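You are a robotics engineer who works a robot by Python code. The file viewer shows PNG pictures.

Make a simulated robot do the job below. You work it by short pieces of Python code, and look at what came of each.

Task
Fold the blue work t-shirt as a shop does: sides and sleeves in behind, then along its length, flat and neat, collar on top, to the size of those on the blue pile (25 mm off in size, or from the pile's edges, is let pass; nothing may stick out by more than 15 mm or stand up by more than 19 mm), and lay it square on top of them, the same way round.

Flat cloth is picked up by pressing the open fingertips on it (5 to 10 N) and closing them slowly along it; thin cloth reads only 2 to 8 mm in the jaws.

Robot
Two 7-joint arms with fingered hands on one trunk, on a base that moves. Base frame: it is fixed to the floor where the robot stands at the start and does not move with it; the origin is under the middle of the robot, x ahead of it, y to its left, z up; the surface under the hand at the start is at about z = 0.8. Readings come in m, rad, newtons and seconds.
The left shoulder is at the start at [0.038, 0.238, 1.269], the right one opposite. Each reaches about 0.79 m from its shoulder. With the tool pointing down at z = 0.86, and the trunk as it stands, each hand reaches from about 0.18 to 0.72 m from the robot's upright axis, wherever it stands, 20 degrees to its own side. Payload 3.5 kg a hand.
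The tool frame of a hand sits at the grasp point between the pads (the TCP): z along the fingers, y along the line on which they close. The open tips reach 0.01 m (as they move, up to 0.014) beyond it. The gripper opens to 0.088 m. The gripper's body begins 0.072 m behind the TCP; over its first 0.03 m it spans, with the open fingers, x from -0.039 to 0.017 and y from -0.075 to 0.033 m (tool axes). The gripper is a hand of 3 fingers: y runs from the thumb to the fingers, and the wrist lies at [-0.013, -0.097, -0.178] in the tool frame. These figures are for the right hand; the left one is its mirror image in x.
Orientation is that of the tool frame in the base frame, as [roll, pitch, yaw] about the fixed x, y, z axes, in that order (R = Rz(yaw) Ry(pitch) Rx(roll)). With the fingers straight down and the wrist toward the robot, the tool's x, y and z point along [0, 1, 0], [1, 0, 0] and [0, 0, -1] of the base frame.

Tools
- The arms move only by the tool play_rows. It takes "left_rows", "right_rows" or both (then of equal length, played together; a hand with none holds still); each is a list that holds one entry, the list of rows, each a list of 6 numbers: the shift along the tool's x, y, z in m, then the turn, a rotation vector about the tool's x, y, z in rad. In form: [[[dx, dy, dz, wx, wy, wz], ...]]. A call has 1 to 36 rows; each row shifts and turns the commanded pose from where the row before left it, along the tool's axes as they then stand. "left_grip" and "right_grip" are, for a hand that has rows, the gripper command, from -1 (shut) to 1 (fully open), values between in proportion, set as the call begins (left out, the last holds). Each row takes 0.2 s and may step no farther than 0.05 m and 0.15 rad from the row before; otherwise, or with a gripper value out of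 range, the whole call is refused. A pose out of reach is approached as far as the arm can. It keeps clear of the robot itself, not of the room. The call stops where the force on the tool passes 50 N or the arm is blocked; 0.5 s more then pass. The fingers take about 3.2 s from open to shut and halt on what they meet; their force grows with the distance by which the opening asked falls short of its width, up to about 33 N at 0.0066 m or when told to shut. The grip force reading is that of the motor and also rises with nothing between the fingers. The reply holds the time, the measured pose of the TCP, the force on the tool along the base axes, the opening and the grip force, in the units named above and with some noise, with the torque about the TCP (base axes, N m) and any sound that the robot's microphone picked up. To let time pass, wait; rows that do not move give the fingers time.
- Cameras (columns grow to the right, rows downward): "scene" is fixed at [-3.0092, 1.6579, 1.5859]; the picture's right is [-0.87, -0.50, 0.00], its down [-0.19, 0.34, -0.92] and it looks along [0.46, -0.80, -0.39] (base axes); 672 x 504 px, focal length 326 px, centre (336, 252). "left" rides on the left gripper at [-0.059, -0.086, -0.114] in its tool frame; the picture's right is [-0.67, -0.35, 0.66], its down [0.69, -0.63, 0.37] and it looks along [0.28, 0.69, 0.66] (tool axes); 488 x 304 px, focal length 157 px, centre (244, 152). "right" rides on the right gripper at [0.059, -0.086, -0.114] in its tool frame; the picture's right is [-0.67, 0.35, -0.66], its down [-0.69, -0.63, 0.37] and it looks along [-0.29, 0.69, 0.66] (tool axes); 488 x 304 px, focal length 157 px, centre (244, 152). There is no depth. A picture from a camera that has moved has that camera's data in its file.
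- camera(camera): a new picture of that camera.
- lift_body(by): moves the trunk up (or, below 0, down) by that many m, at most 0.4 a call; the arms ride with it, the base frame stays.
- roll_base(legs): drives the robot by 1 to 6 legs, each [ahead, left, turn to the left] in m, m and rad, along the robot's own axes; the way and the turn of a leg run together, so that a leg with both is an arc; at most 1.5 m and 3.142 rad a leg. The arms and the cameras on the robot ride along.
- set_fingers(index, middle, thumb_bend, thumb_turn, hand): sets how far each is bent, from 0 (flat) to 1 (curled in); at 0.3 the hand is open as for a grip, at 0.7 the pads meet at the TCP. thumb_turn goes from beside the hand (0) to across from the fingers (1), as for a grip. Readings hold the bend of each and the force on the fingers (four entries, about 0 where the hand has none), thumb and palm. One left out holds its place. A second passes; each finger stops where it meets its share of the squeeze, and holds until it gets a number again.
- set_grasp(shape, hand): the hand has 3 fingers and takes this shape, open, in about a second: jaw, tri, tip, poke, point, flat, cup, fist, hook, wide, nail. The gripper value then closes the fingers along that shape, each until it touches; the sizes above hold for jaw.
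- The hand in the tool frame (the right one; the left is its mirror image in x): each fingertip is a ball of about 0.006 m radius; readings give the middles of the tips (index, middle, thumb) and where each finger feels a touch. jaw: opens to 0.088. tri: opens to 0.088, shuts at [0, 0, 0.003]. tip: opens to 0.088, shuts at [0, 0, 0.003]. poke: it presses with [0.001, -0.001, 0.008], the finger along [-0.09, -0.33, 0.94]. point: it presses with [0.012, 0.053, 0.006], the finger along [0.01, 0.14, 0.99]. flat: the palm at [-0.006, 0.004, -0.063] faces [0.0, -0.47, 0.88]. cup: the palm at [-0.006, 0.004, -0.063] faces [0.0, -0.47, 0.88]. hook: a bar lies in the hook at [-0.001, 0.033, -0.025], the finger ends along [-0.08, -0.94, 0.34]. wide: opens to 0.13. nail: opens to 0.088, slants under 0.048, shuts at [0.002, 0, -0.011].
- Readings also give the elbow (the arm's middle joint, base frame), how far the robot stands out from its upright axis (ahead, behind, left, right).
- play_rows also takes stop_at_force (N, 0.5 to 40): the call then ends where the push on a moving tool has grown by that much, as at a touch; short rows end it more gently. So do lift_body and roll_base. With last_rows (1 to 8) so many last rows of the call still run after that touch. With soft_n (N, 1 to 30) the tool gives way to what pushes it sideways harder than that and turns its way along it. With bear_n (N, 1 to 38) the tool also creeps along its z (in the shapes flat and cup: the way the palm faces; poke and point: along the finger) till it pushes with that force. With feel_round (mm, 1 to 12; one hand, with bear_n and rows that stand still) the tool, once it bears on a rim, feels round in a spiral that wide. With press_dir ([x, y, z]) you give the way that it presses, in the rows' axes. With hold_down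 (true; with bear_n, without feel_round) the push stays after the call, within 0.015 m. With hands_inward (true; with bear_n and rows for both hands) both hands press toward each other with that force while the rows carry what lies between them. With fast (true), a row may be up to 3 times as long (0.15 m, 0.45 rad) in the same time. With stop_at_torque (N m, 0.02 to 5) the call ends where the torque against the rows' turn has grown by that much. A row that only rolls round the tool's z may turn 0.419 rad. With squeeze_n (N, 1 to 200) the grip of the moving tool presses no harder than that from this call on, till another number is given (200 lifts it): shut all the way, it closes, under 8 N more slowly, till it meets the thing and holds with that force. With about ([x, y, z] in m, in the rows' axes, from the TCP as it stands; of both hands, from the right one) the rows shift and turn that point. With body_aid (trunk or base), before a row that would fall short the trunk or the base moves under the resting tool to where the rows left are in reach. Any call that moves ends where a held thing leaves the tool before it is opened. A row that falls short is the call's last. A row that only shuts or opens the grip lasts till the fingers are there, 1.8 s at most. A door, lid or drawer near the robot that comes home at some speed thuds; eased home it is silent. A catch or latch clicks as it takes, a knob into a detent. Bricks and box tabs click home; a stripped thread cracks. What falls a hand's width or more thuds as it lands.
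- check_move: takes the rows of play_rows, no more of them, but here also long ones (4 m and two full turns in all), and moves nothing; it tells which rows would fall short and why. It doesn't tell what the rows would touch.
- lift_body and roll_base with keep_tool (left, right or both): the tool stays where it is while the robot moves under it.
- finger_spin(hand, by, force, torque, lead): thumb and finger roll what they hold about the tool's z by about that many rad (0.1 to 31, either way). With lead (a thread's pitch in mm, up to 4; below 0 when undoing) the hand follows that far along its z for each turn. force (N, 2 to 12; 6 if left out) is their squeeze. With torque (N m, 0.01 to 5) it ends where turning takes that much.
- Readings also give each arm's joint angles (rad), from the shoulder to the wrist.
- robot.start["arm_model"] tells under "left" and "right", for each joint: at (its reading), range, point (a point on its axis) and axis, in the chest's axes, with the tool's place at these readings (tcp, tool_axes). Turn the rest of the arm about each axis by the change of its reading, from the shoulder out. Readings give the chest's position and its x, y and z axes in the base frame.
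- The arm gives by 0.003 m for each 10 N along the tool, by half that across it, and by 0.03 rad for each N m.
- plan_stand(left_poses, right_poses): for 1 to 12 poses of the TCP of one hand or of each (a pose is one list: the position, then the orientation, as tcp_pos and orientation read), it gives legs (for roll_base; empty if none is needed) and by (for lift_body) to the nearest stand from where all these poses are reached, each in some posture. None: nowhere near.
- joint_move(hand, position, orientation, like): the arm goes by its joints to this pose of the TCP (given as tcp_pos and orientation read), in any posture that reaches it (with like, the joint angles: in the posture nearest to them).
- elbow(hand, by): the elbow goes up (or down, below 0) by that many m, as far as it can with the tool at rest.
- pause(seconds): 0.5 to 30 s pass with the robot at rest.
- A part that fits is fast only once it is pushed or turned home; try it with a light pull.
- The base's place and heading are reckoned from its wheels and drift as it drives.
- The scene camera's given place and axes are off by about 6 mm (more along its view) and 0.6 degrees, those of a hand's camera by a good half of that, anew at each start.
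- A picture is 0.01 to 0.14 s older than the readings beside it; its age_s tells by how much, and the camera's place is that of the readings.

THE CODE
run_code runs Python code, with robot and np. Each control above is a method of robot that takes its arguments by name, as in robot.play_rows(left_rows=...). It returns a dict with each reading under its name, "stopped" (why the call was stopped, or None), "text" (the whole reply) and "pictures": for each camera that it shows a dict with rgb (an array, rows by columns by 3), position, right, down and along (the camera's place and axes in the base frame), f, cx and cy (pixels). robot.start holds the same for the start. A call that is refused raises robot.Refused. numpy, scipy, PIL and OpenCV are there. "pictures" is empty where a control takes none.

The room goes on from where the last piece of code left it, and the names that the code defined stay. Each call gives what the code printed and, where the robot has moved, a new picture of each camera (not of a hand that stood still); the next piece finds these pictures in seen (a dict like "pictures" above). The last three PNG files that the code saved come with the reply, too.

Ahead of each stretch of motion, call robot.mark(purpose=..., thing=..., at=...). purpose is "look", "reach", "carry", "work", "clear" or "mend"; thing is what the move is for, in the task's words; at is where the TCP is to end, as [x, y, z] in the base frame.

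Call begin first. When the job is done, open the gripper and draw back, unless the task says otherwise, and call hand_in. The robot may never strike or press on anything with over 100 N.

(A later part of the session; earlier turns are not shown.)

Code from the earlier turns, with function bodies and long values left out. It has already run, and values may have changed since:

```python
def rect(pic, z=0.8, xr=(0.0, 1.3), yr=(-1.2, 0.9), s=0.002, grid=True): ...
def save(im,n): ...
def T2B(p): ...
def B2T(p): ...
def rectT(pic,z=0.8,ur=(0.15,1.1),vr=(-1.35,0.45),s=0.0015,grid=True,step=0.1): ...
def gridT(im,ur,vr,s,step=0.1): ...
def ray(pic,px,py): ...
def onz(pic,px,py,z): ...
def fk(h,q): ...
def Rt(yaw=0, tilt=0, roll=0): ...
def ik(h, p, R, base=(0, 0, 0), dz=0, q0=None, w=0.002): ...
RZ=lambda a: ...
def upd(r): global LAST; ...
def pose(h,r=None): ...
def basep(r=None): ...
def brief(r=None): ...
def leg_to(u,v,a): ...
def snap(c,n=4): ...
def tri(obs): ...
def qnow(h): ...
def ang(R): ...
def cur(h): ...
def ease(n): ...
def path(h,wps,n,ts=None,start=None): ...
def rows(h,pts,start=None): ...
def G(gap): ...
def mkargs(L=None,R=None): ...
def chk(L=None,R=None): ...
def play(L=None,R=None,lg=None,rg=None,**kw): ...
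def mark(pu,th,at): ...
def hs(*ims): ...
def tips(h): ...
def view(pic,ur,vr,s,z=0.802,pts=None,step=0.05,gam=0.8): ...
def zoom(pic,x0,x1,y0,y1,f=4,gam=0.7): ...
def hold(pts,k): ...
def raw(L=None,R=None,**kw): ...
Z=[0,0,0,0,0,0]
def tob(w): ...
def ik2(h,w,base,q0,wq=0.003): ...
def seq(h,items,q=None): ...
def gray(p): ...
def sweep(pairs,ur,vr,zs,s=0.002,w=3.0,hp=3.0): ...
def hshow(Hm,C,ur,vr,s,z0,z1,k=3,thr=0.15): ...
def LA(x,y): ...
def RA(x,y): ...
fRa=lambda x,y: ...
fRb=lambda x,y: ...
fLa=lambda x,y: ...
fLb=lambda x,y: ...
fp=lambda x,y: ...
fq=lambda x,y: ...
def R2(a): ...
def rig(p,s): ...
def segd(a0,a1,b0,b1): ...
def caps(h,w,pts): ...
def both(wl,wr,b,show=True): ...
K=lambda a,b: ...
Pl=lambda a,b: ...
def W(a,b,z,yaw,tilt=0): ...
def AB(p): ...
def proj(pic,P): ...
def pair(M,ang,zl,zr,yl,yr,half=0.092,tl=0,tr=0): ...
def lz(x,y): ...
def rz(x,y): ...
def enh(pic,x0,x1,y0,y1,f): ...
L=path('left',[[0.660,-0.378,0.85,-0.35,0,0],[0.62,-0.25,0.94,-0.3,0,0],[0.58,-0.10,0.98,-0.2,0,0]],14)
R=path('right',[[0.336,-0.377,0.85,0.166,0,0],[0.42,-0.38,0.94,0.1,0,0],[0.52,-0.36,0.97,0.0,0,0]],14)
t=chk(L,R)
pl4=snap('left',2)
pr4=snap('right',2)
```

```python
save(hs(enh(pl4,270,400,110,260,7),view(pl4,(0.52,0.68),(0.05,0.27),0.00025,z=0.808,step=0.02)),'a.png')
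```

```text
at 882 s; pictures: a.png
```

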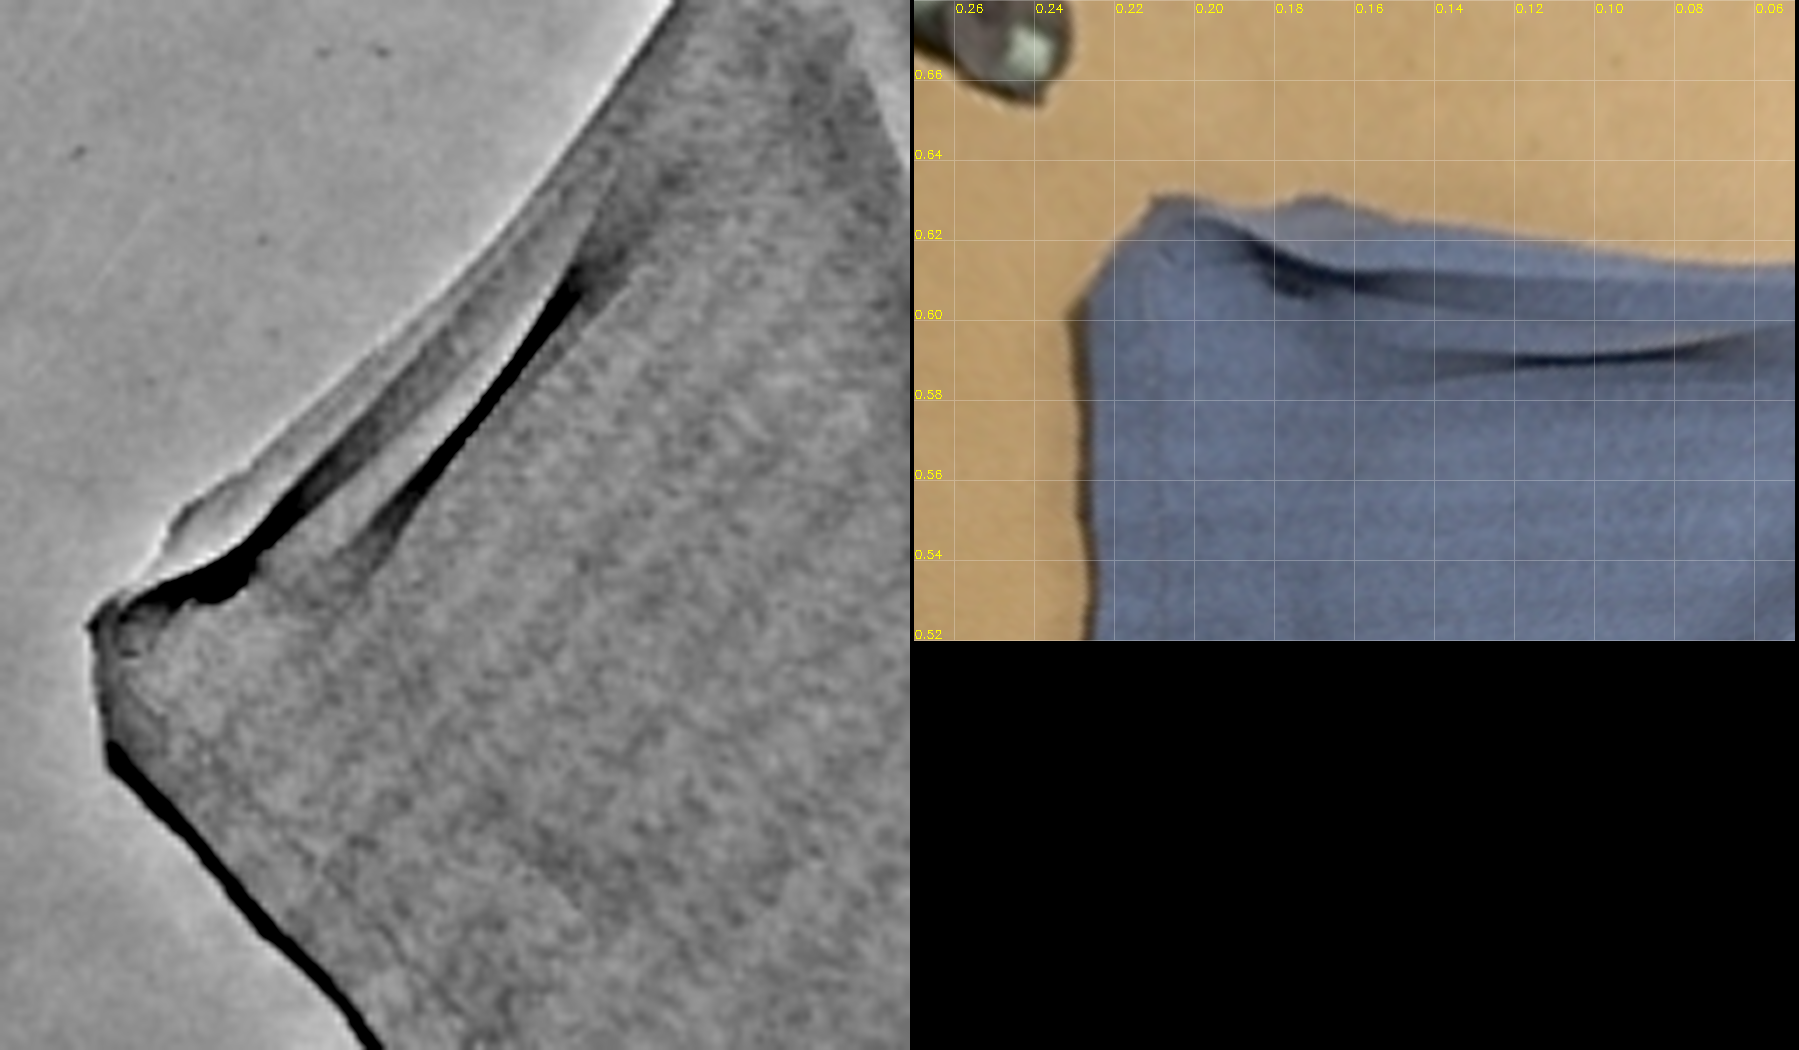

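```python
L=path('left',[[0.60,0.20,0.905,-0.55,0,0]],5)
R=path('right',[[0.62,-0.32,0.915,0.1,0.03,0]],5)
t=chk(L,R)
if 'short' not in t: play(L,R)
pl4=snap('left',2); pr4=snap('right',2)
L=path('left',[[0.622,0.195,0.868,-0.55,0,0]],4)
R=path('right',[[0.675,-0.30,0.875,0.1,0.06,0]],4)
t=chk(L,R)
if 'short' not in t: play(L,R)
pl5=snap('left',2); pr5=snap('right',2)
save(hs(zoom(pl4,0,488,0,304,2,0.8),zoom(pr4,0,488,0,304,2,0.8)),'a.png')
save(hs(enh(pl5,220,420,60,290,4.5),enh(pr5,60,290,60,290,4.5)),'b.png')
ur,vr=(0.54,0.68),(0.02,0.26)
Hm,C=sweep([(pl4,pl5)],ur,vr,np.arange(0.80,0.846,0.001),s=0.001,w=3.5)[:2]
save(hs(view(pl5,ur,vr,0.00025,z=0.812,step=0.02),hshow(Hm,C,ur,vr,0.001,0.8,0.85,k=4)),'c.png')
```

```text
left_rows max step 0.022 0.096
right_rows max step 0.032 0.028
every row is in reach
left fingertips at the last pose, as now bent (base frame): [[0.513, 0.391, 0.901], [0.515, 0.404, 0.902], [0.467, 0.405, 0.903]]
right fingertips at the last pose, as now bent (base frame): [[0.712, -0.065, 0.913], [0.719, -0.077, 0.913], [0.672, -0.09, 0.911]]
t 883.2 stopped None base [ 0.006 -0.045  0.004] chest z 1.1791
left [0.6004 0.2002 0.9052] roll,tilt,yaw [-0.003  0.002 -0.546] F [-1.4 -0.4  1.1] gap 0.0348 gf 0.1 ff [0.0, 0.0, 0.0, 0.0, 0.0, 0.1] elb [0.279 0.404 1.149] q [1.194, 1.1, -1.222, 1.489, 1.618, -0.824, 0.346]
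right [ 0.6203 -0.3197  0.9152] roll,tilt,yaw [-0.005  0.027  0.101] F [-1.  -1.2  0.9] gap 0.0348 gf 0.0 ff [0.0, 0.0, 0.1, 0.0, 0.0, 0.0] elb [ 0.258 -0.419  0.994] q [0.73, 0.595, -0.18, 1.515, 1.026, -1.607, 0.719]
left_rows max step 0.014 0.002
right_rows max step 0.022 0.011
every row is in reach
left fingertips at the last pose, as now bent (base frame): [[0.535, 0.393, 0.864], [0.538, 0.407, 0.865], [0.489, 0.408, 0.866]]
right fingertips at the last pose, as now bent (base frame): [[0.756, -0.027, 0.874], [0.763, -0.039, 0.874], [0.716, -0.052, 0.871]]
t 884.5 stopped None base [ 0.006 -0.045  0.004] chest z 1.1791
left [0.6215 0.1949 0.8681] roll,tilt,yaw [-0.002  0.002 -0.555] F [-1.9  0.8  0.1] gap 0.0348 gf 0.1 ff [0.0, 0.0, 0.0, 0.1, 0.0, 0.0] elb [0.294 0.381 1.123] q [1.161, 0.977, -1.216, 1.312, 1.632, -0.778, 0.216]
right [ 0.6752 -0.2998  0.8756] roll,tilt,yaw [0.    0.062 0.103] F [ 0.6 -1.9  1.8] gap 0.0348 gf 0.0 ff [0.0, 0.0, 0.0, 0.1, 0.1, 0.0] elb [ 0.289 -0.384  1.005] q [0.852, 0.501, -0.25, 1.178, 0.876, -1.309, 0.552]
at 884 s; pictures: scene, right, left, a.png, b.png, c.png
```

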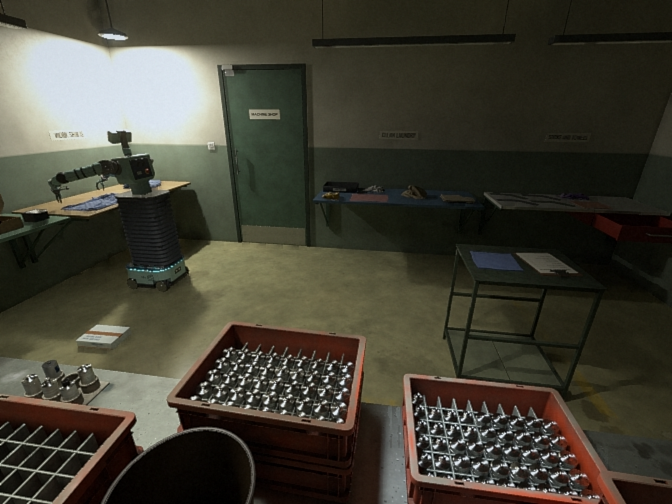

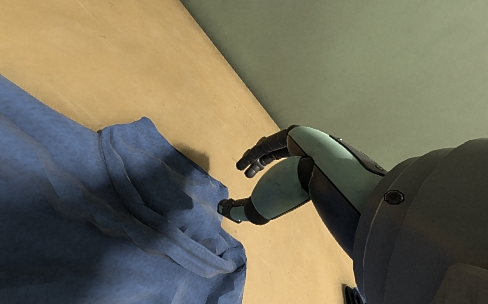

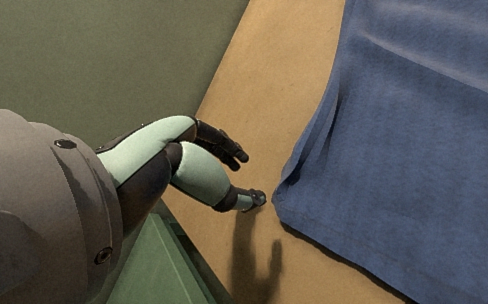

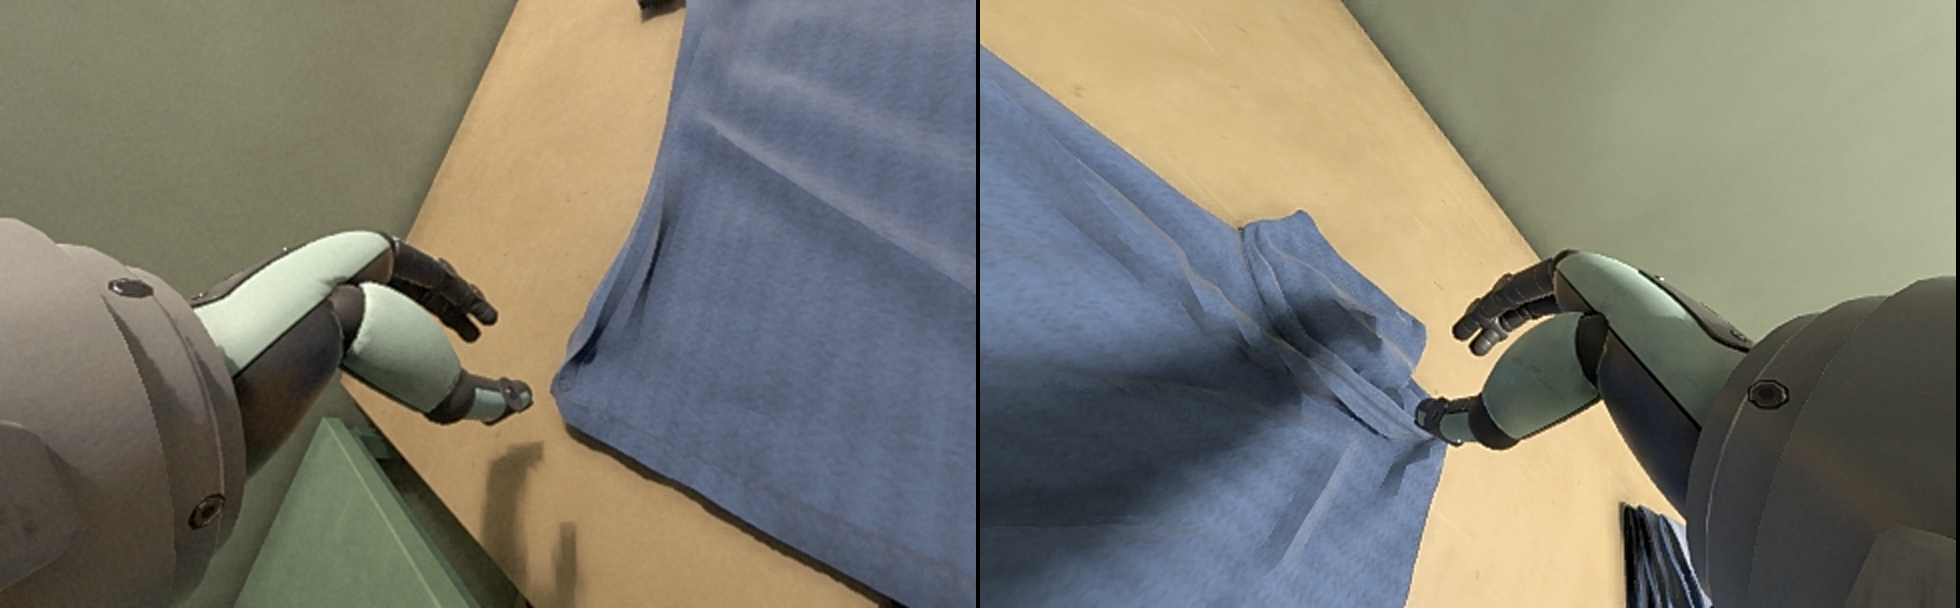

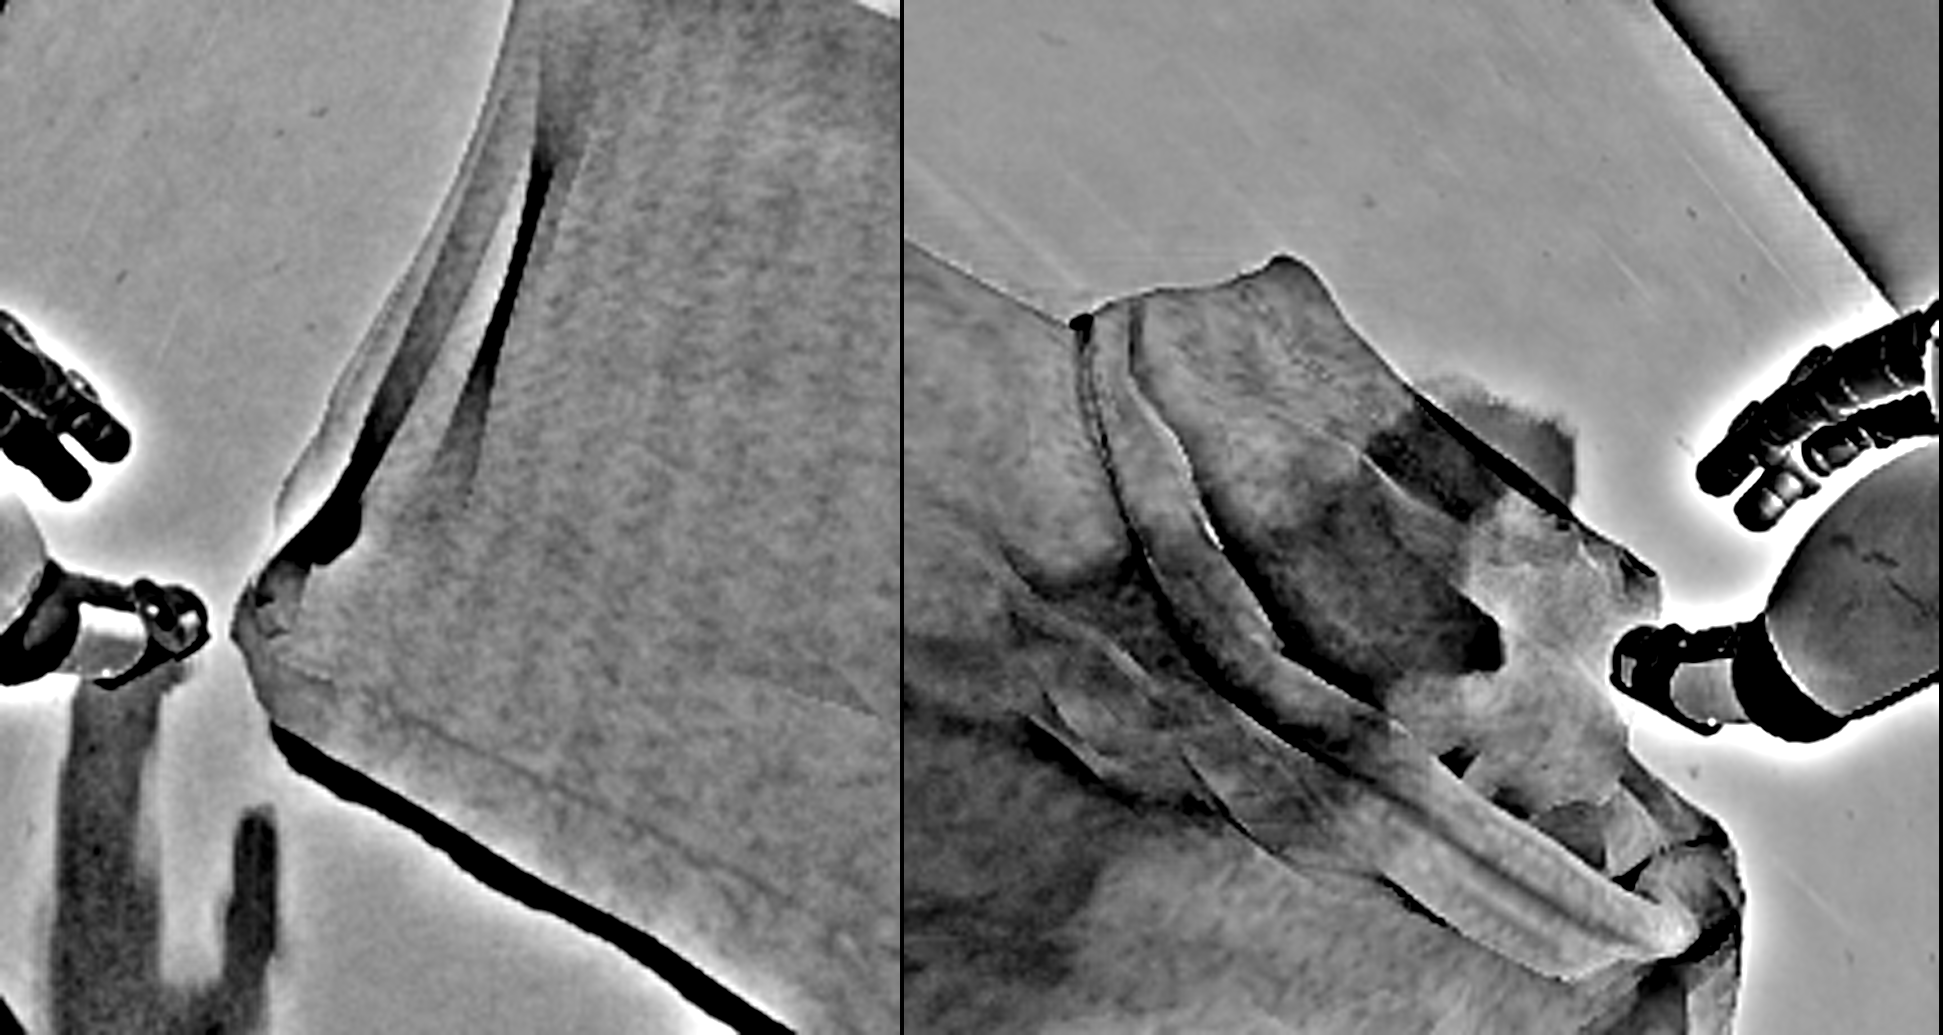

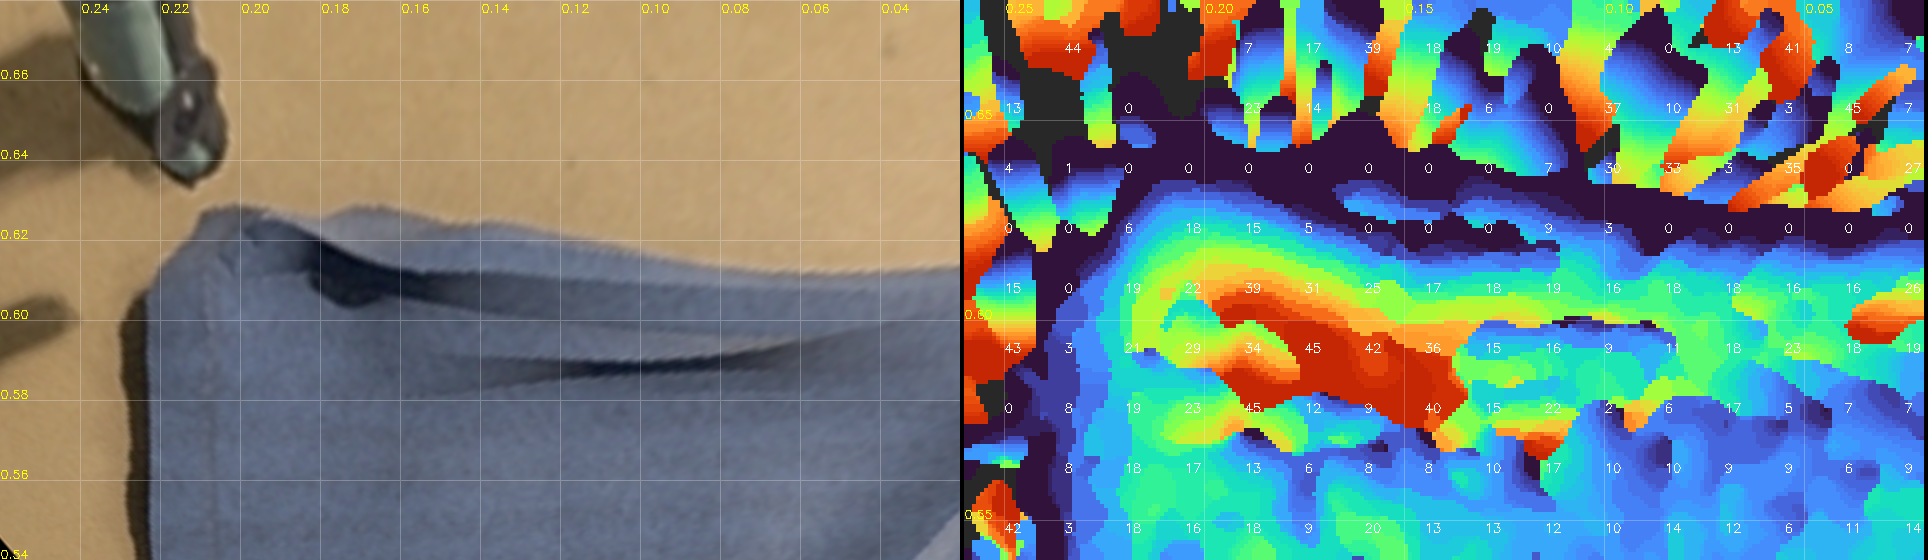

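```python
mark('mend','far hem corner of the blue work t-shirt',[0.616,0.196,0.815])
L=path('left',[[0.617,0.196,0.84,-0.35,0,0],[0.617,0.196,0.816,-0.35,0,0]],5)
play(L,None,lg=0.034)
raw([[0,0,.001,0,0,0]]+[Z]*3,None,bear_n=5.5)
raw([Z]*8,None,left_grip=-1,squeeze_n=14,bear_n=5.5)
L=path('left',[[0.613,0.198,0.84,-0.4,0,0],[0.595,0.203,0.875,-0.5,0,0]],6)
t=chk(L,None)
if 'short' not in t: play(L,None)
pl5=snap('left',2); pr5=snap('right',2); ps=snap('scene',3)
save(hs(zoom(pl5,0,488,0,304,2,0.8),zoom(pr5,0,488,0,304,2,0.8)),'a.png')
save(hs(enh(pl5,200,420,60,290,4.5),zoom(ps,40,110,170,225,12,0.8)),'b.png')
```

```text
t 886.0 stopped None base [ 0.006 -0.045  0.004] chest z 1.1795
left [0.6173 0.1967 0.8152] roll,tilt,yaw [ 0.002 -0.002 -0.351] F [-0.5 -0.5  0.2] gap 0.0339 gf 0.1 ff [0.1, 0.1, 0.2, 0.1, 0.0, 0.0] elb [0.294 0.371 1.103] q [1.119, 0.922, -1.306, 1.302, 1.293, -0.689, 0.632]
right [ 0.6747 -0.3003  0.8748] roll,tilt,yaw [0.    0.062 0.103] F [-0.7 -0.7  2.5] gap 0.0348 gf 0.1 ff [0.0, 0.1, 0.1, 0.0, 0.0, 0.1] elb [ 0.288 -0.385  1.005] q [0.848, 0.501, -0.25, 1.178, 0.874, -1.306, 0.552]
t 886.9 stopped None base [ 0.006 -0.045  0.004] chest z 1.1796
left [0.6171 0.1966 0.8115] roll,tilt,yaw [ 0.002 -0.002 -0.351] F [0.2 0.2 4.7] gap 0.0342 gf 0.1 ff [0.1, 0.1, 0.1, 0.1, 0.0, 0.1] elb [0.295 0.37  1.101] q [1.114, 0.915, -1.306, 1.29, 1.292, -0.682, 0.623]
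right [ 0.6745 -0.3005  0.8748] roll,tilt,yaw [0.002 0.062 0.103] F [-0.7 -0.6  2.5] gap 0.0348 gf 0.2 ff [0.1, 0.0, 0.0, 0.1, 0.0, 0.0] elb [ 0.288 -0.385  1.005] q [0.85, 0.501, -0.25, 1.176, 0.874, -1.306, 0.55]
t 890.4 stopped None base [ 0.006 -0.045  0.004] chest z 1.1795
left [0.6173 0.1961 0.8121] roll,tilt,yaw [ 0.002 -0.002 -0.351] F [-1.  -0.8  5. ] gap 0.0 gf 14.5 ff [0.0, 0.0, 0.0, 0.0, 0.0, 0.0] elb [0.295 0.37  1.101] q [1.115, 0.915, -1.306, 1.29, 1.292, -0.684, 0.625]
right [ 0.6745 -0.3005  0.875 ] roll,tilt,yaw [0.002 0.062 0.103] F [-0.6 -0.7  2.6] gap 0.0348 gf 0.0 ff [0.1, 0.1, 0.0, 0.1, 0.0, 0.1] elb [ 0.288 -0.385  1.005] q [0.85, 0.501, -0.25, 1.176, 0.874, -1.306, 0.55]
left_rows max step 0.015 0.035
every row is in reach
left fingertips at the last pose, as now bent (base frame): [[0.484, 0.396, 0.87], [0.486, 0.409, 0.87], [0.475, 0.404, 0.87]]
t 892.1 stopped None base [ 0.006 -0.045  0.004] chest z 1.1795
left [0.5944 0.2033 0.8736] roll,tilt,yaw [ 0.005 -0.002 -0.497] F [-1.1  1.6 -0.2] gap 0.0 gf 13.7 ff [0.0, 0.0, 0.0, 0.1, 0.1, 0.0] elb [0.277 0.403 1.139] q [1.161, 1.084, -1.272, 1.494, 1.489, -0.752, 0.447]
right [ 0.6747 -0.3003  0.8748] roll,tilt,yaw [0.    0.06  0.103] F [0.1 0.3 2.3] gap 0.0348 gf 0.0 ff [0.0, 0.0, 0.0, 0.0, 0.1, 0.0] elb [ 0.288 -0.385  1.005] q [0.85, 0.501, -0.25, 1.176, 0.874, -1.306, 0.552]
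at 892 s; pictures: scene, left, a.png, b.png
```

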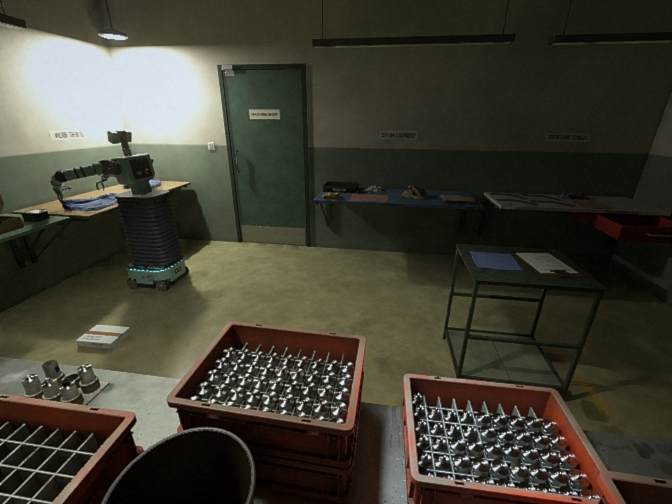

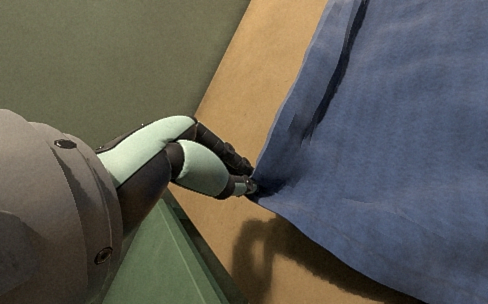

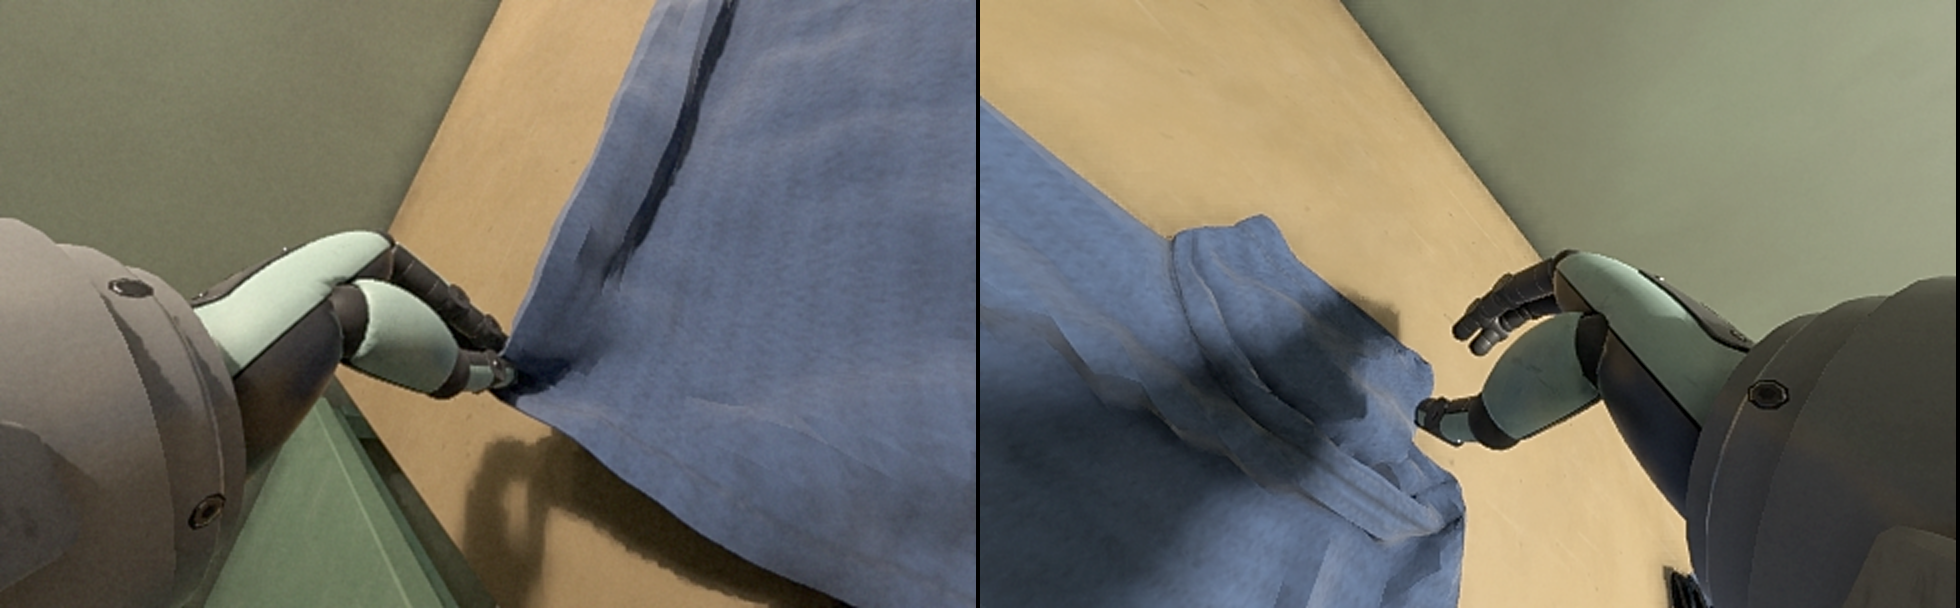

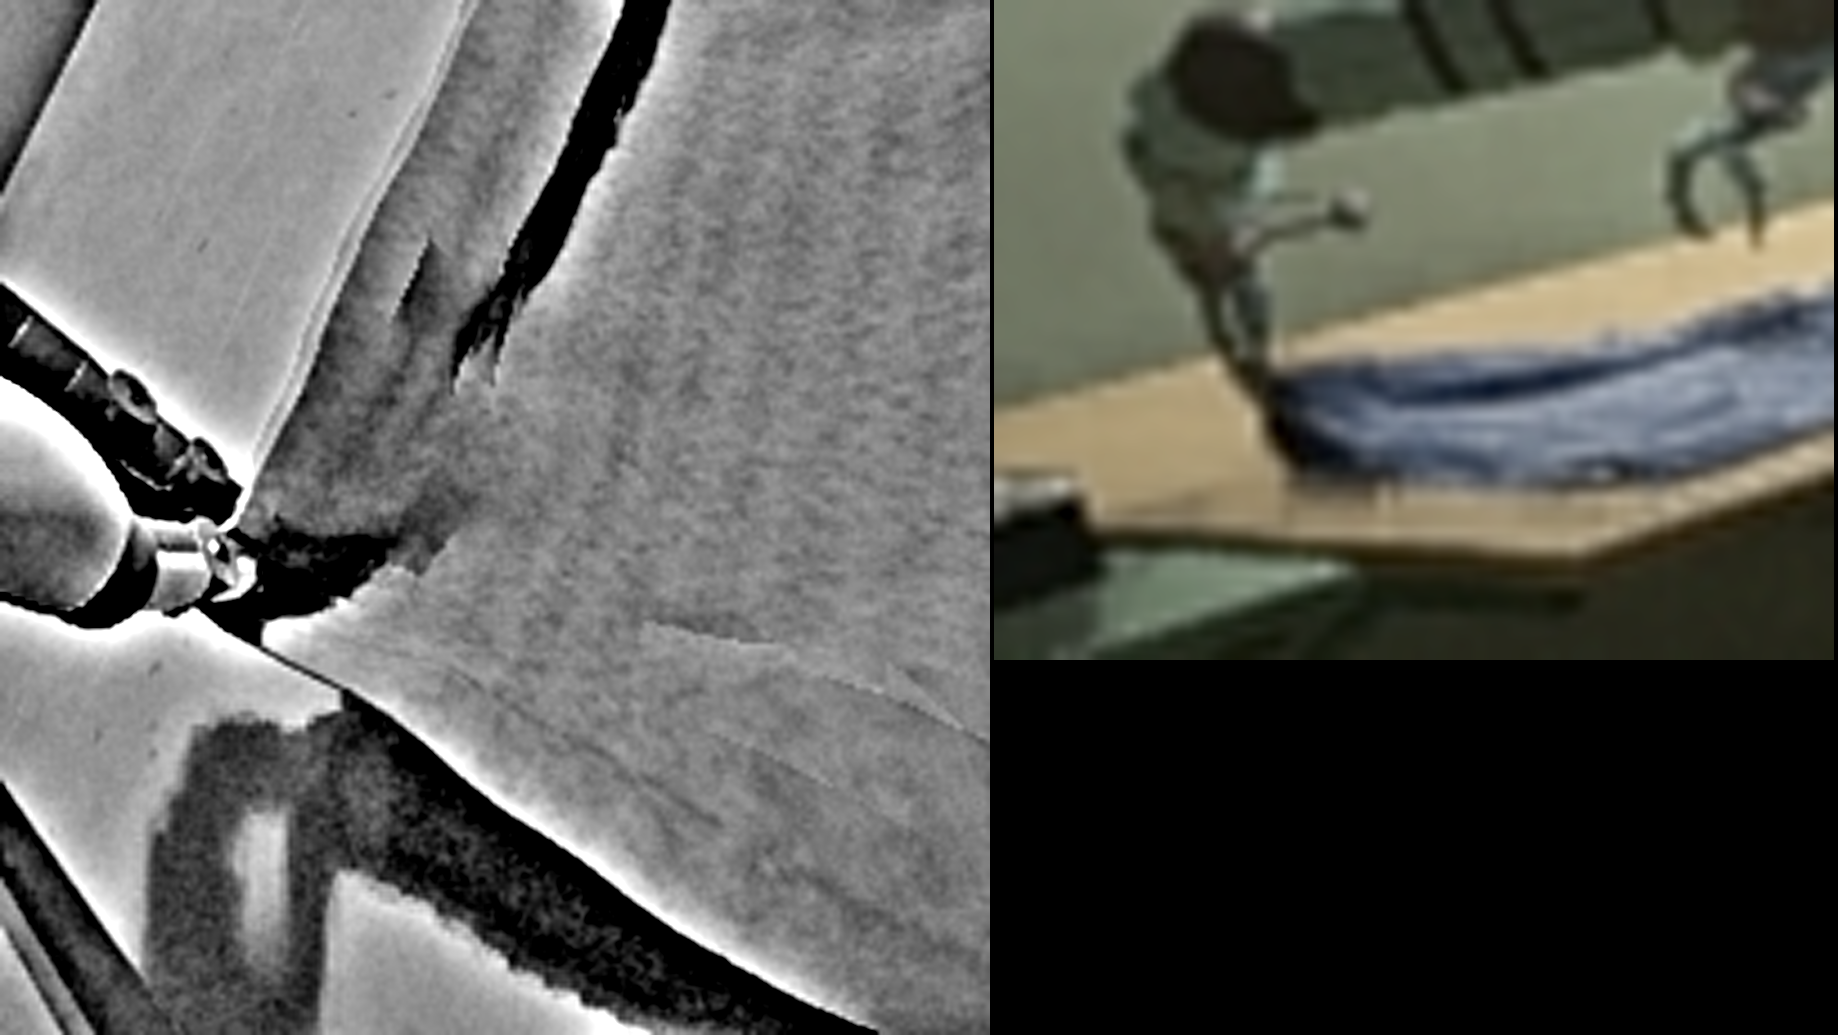

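```python
mark('reach','far sleeve of the blue work t-shirt',[0.686,-0.298,0.814])
R=path('right',[[0.686,-0.298,0.845,0.1,0.06,0],[0.686,-0.298,0.8165,0.1,0.06,0]],5)
t=chk(None,R)
if 'short' not in t:
    play(None,R,rg=0.038)
    raw(None,[[0,0,.001,0,0,0]]*2+[Z]*3,bear_n=6.5)
    raw(None,[Z]*8,right_grip=-1,squeeze_n=14,bear_n=6.5)
    mark('work','far side of the blue work t-shirt',[0.57,-0.30,0.92])
    L=path('left',[[0.585,0.208,0.885,-0.35,0,0],[0.565,0.212,0.895,-0.2,0,0]],9)
    R=path('right',[[0.680,-0.300,0.855,0.1,0.04,0],[0.625,-0.305,0.915,0.1,0,0]],9)
    t=chk(L,R)
    if 'short' not in t: play(L,R)
pl5=snap('left',2); pr5=snap('right',2); ps=snap('scene',3)
save(hs(zoom(pl5,0,488,0,304,2,0.8),zoom(pr5,0,488,0,304,2,0.8)),'a.png')
save(zoom(ps,40,140,160,225,12,0.8),'b.png')
```

```text
right_rows max step 0.016 0.001
every row is in reach
right fingertips at the last pose, as now bent (base frame): [[0.766, -0.021, 0.815], [0.773, -0.033, 0.816], [0.726, -0.046, 0.812]]
t 893.9 stopped None base [ 0.006 -0.045  0.004] chest z 1.1795
left [0.5946 0.2036 0.8734] roll,tilt,yaw [ 0.005 -0.002 -0.497] F [-1.2  1.6 -0.2] gap 0.0 gf 13.8 ff [0.1, 0.0, 0.0, 0.0, 0.0, 0.0] elb [0.277 0.403 1.139] q [1.161, 1.084, -1.272, 1.492, 1.489, -0.752, 0.447]
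right [ 0.6862 -0.298   0.8171] roll,tilt,yaw [0.002 0.065 0.094] F [-0.4 -0.7  1.6] gap 0.0371 gf 0.0 ff [0.1, 0.1, 0.0, 0.0, 0.0, 0.1] elb [ 0.293 -0.366  1.002] q [0.866, 0.443, -0.293, 0.956, 0.791, -1.066, 0.436]
t 895.0 stopped None base [ 0.006 -0.045  0.004] chest z 1.1796
left [0.5944 0.2038 0.8734] roll,tilt,yaw [ 0.005 -0.002 -0.497] F [-1.3  1.7 -0.1] gap 0.0 gf 14.3 ff [0.1, 0.0, 0.0, 0.0, 0.1, 0.1] elb [0.277 0.402 1.139] q [1.161, 1.082, -1.272, 1.491, 1.491, -0.752, 0.445]
right [ 0.6867 -0.2977  0.8144] roll,tilt,yaw [0.004 0.063 0.094] F [ 1.6 -2.2  7.1] gap 0.038 gf 0.0 ff [0.0, 0.0, 0.0, 0.0, 0.1, 0.0] elb [ 0.294 -0.365  1.002] q [0.871, 0.44, -0.295, 0.937, 0.789, -1.051, 0.426]
t 898.9 stopped None base [ 0.006 -0.045  0.004] chest z 1.1795
left [0.5944 0.2038 0.8734] roll,tilt,yaw [ 0.005 -0.002 -0.497] F [-0.7  1.1 -0.3] gap 0.0 gf 14.3 ff [0.0, 0.0, 0.0, 0.0, 0.0, 0.0] elb [0.277 0.402 1.139] q [1.161, 1.082, -1.272, 1.491, 1.491, -0.752, 0.445]
right [ 0.6868 -0.2972  0.8147] roll,tilt,yaw [0.002 0.065 0.096] F [ 0.4 -0.8  5.8] gap 0.0 gf 13.9 ff [0.0, 0.1, 0.0, 0.0, 0.0, 0.0] elb [ 0.293 -0.364  1.002] q [0.871, 0.438, -0.295, 0.941, 0.787, -1.051, 0.428]
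left_rows max step 0.006 0.045
right_rows max step 0.018 0.01
every row is in reach
left fingertips at the last pose, as now bent (base frame): [[0.455, 0.393, 0.892], [0.453, 0.406, 0.892], [0.444, 0.399, 0.892]]
right fingertips at the last pose, as now bent (base frame): [[0.696, -0.062, 0.909], [0.698, -0.072, 0.908], [0.687, -0.068, 0.91]]
t 901.1 stopped None base [ 0.006 -0.045  0.004] chest z 1.1795
left [0.565  0.2122 0.8952] roll,tilt,yaw [-0.     0.    -0.199] F [-1.5  1.3  0.2] gap 0.0 gf 14.2 ff [0.1, 0.1, 0.0, 0.1, 0.0, 0.1] elb [0.258 0.422 1.153] q [1.148, 1.185, -1.253, 1.744, 1.197, -0.953, 1.112]
right [ 0.6249 -0.3055  0.9133] roll,tilt,yaw [0.002 0.002 0.101] F [ 0.5 -1.9  3. ] gap 0.0 gf 13.5 ff [0.0, 0.0, 0.0, 0.1, 0.1, 0.0] elb [ 0.267 -0.407  0.995] q [0.764, 0.555, -0.187, 1.473, 1.016, -1.635, 0.733]
at 902 s; pictures: scene, right, left, a.png, b.png
```

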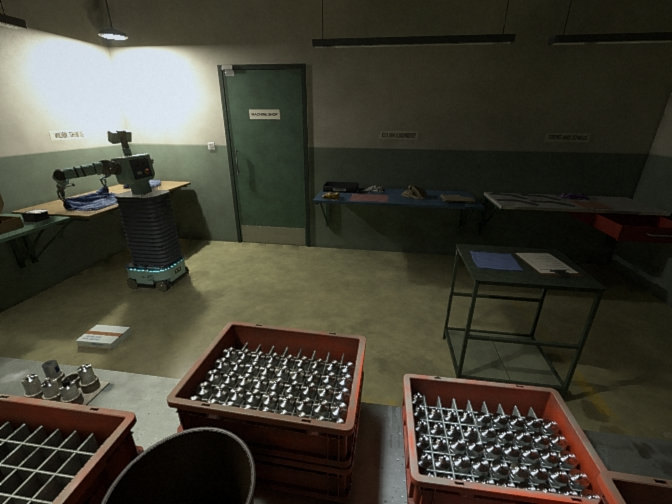

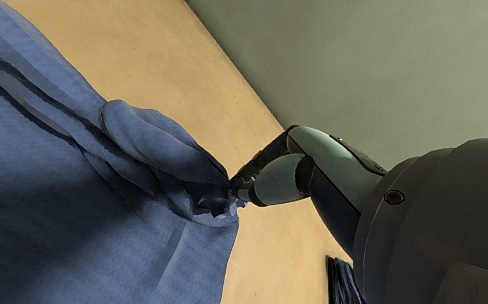

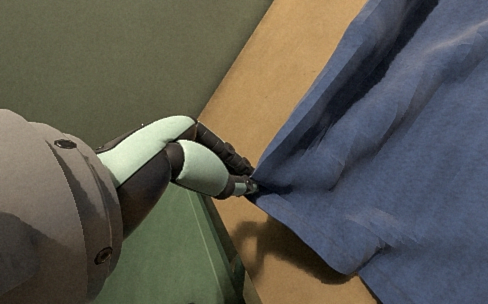

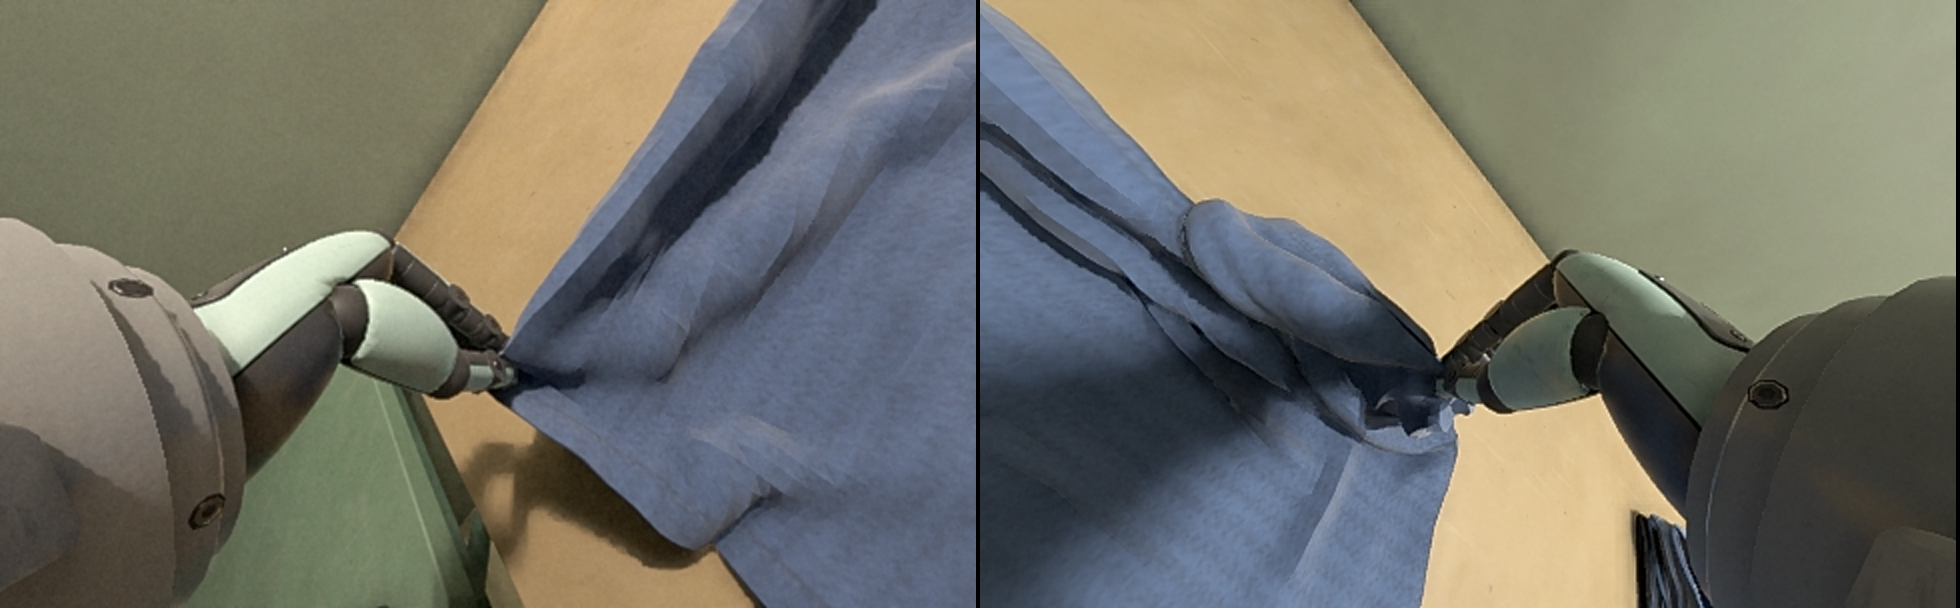

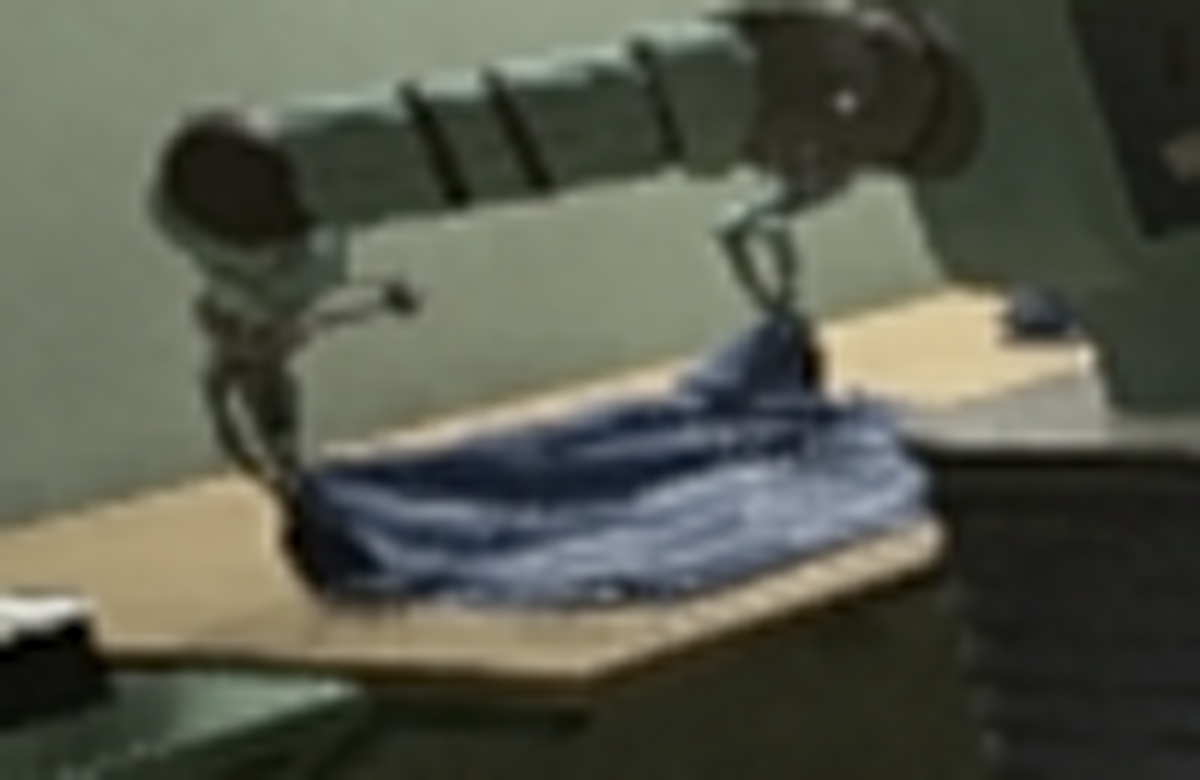

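```python
save(hs(view(pl5,(0.36,0.70),(-0.12,0.30),0.00045,z=0.808,step=0.02),view(pr5,(0.42,0.76),(-0.46,-0.02),0.00045,z=0.808,step=0.02)),'a.png')
save(hs(enh(pl5,230,488,0,304,3.5),enh(pr5,0,260,20,280,3.8)),'b.png')
```

```text
at 902 s; pictures: a.png, b.png
```

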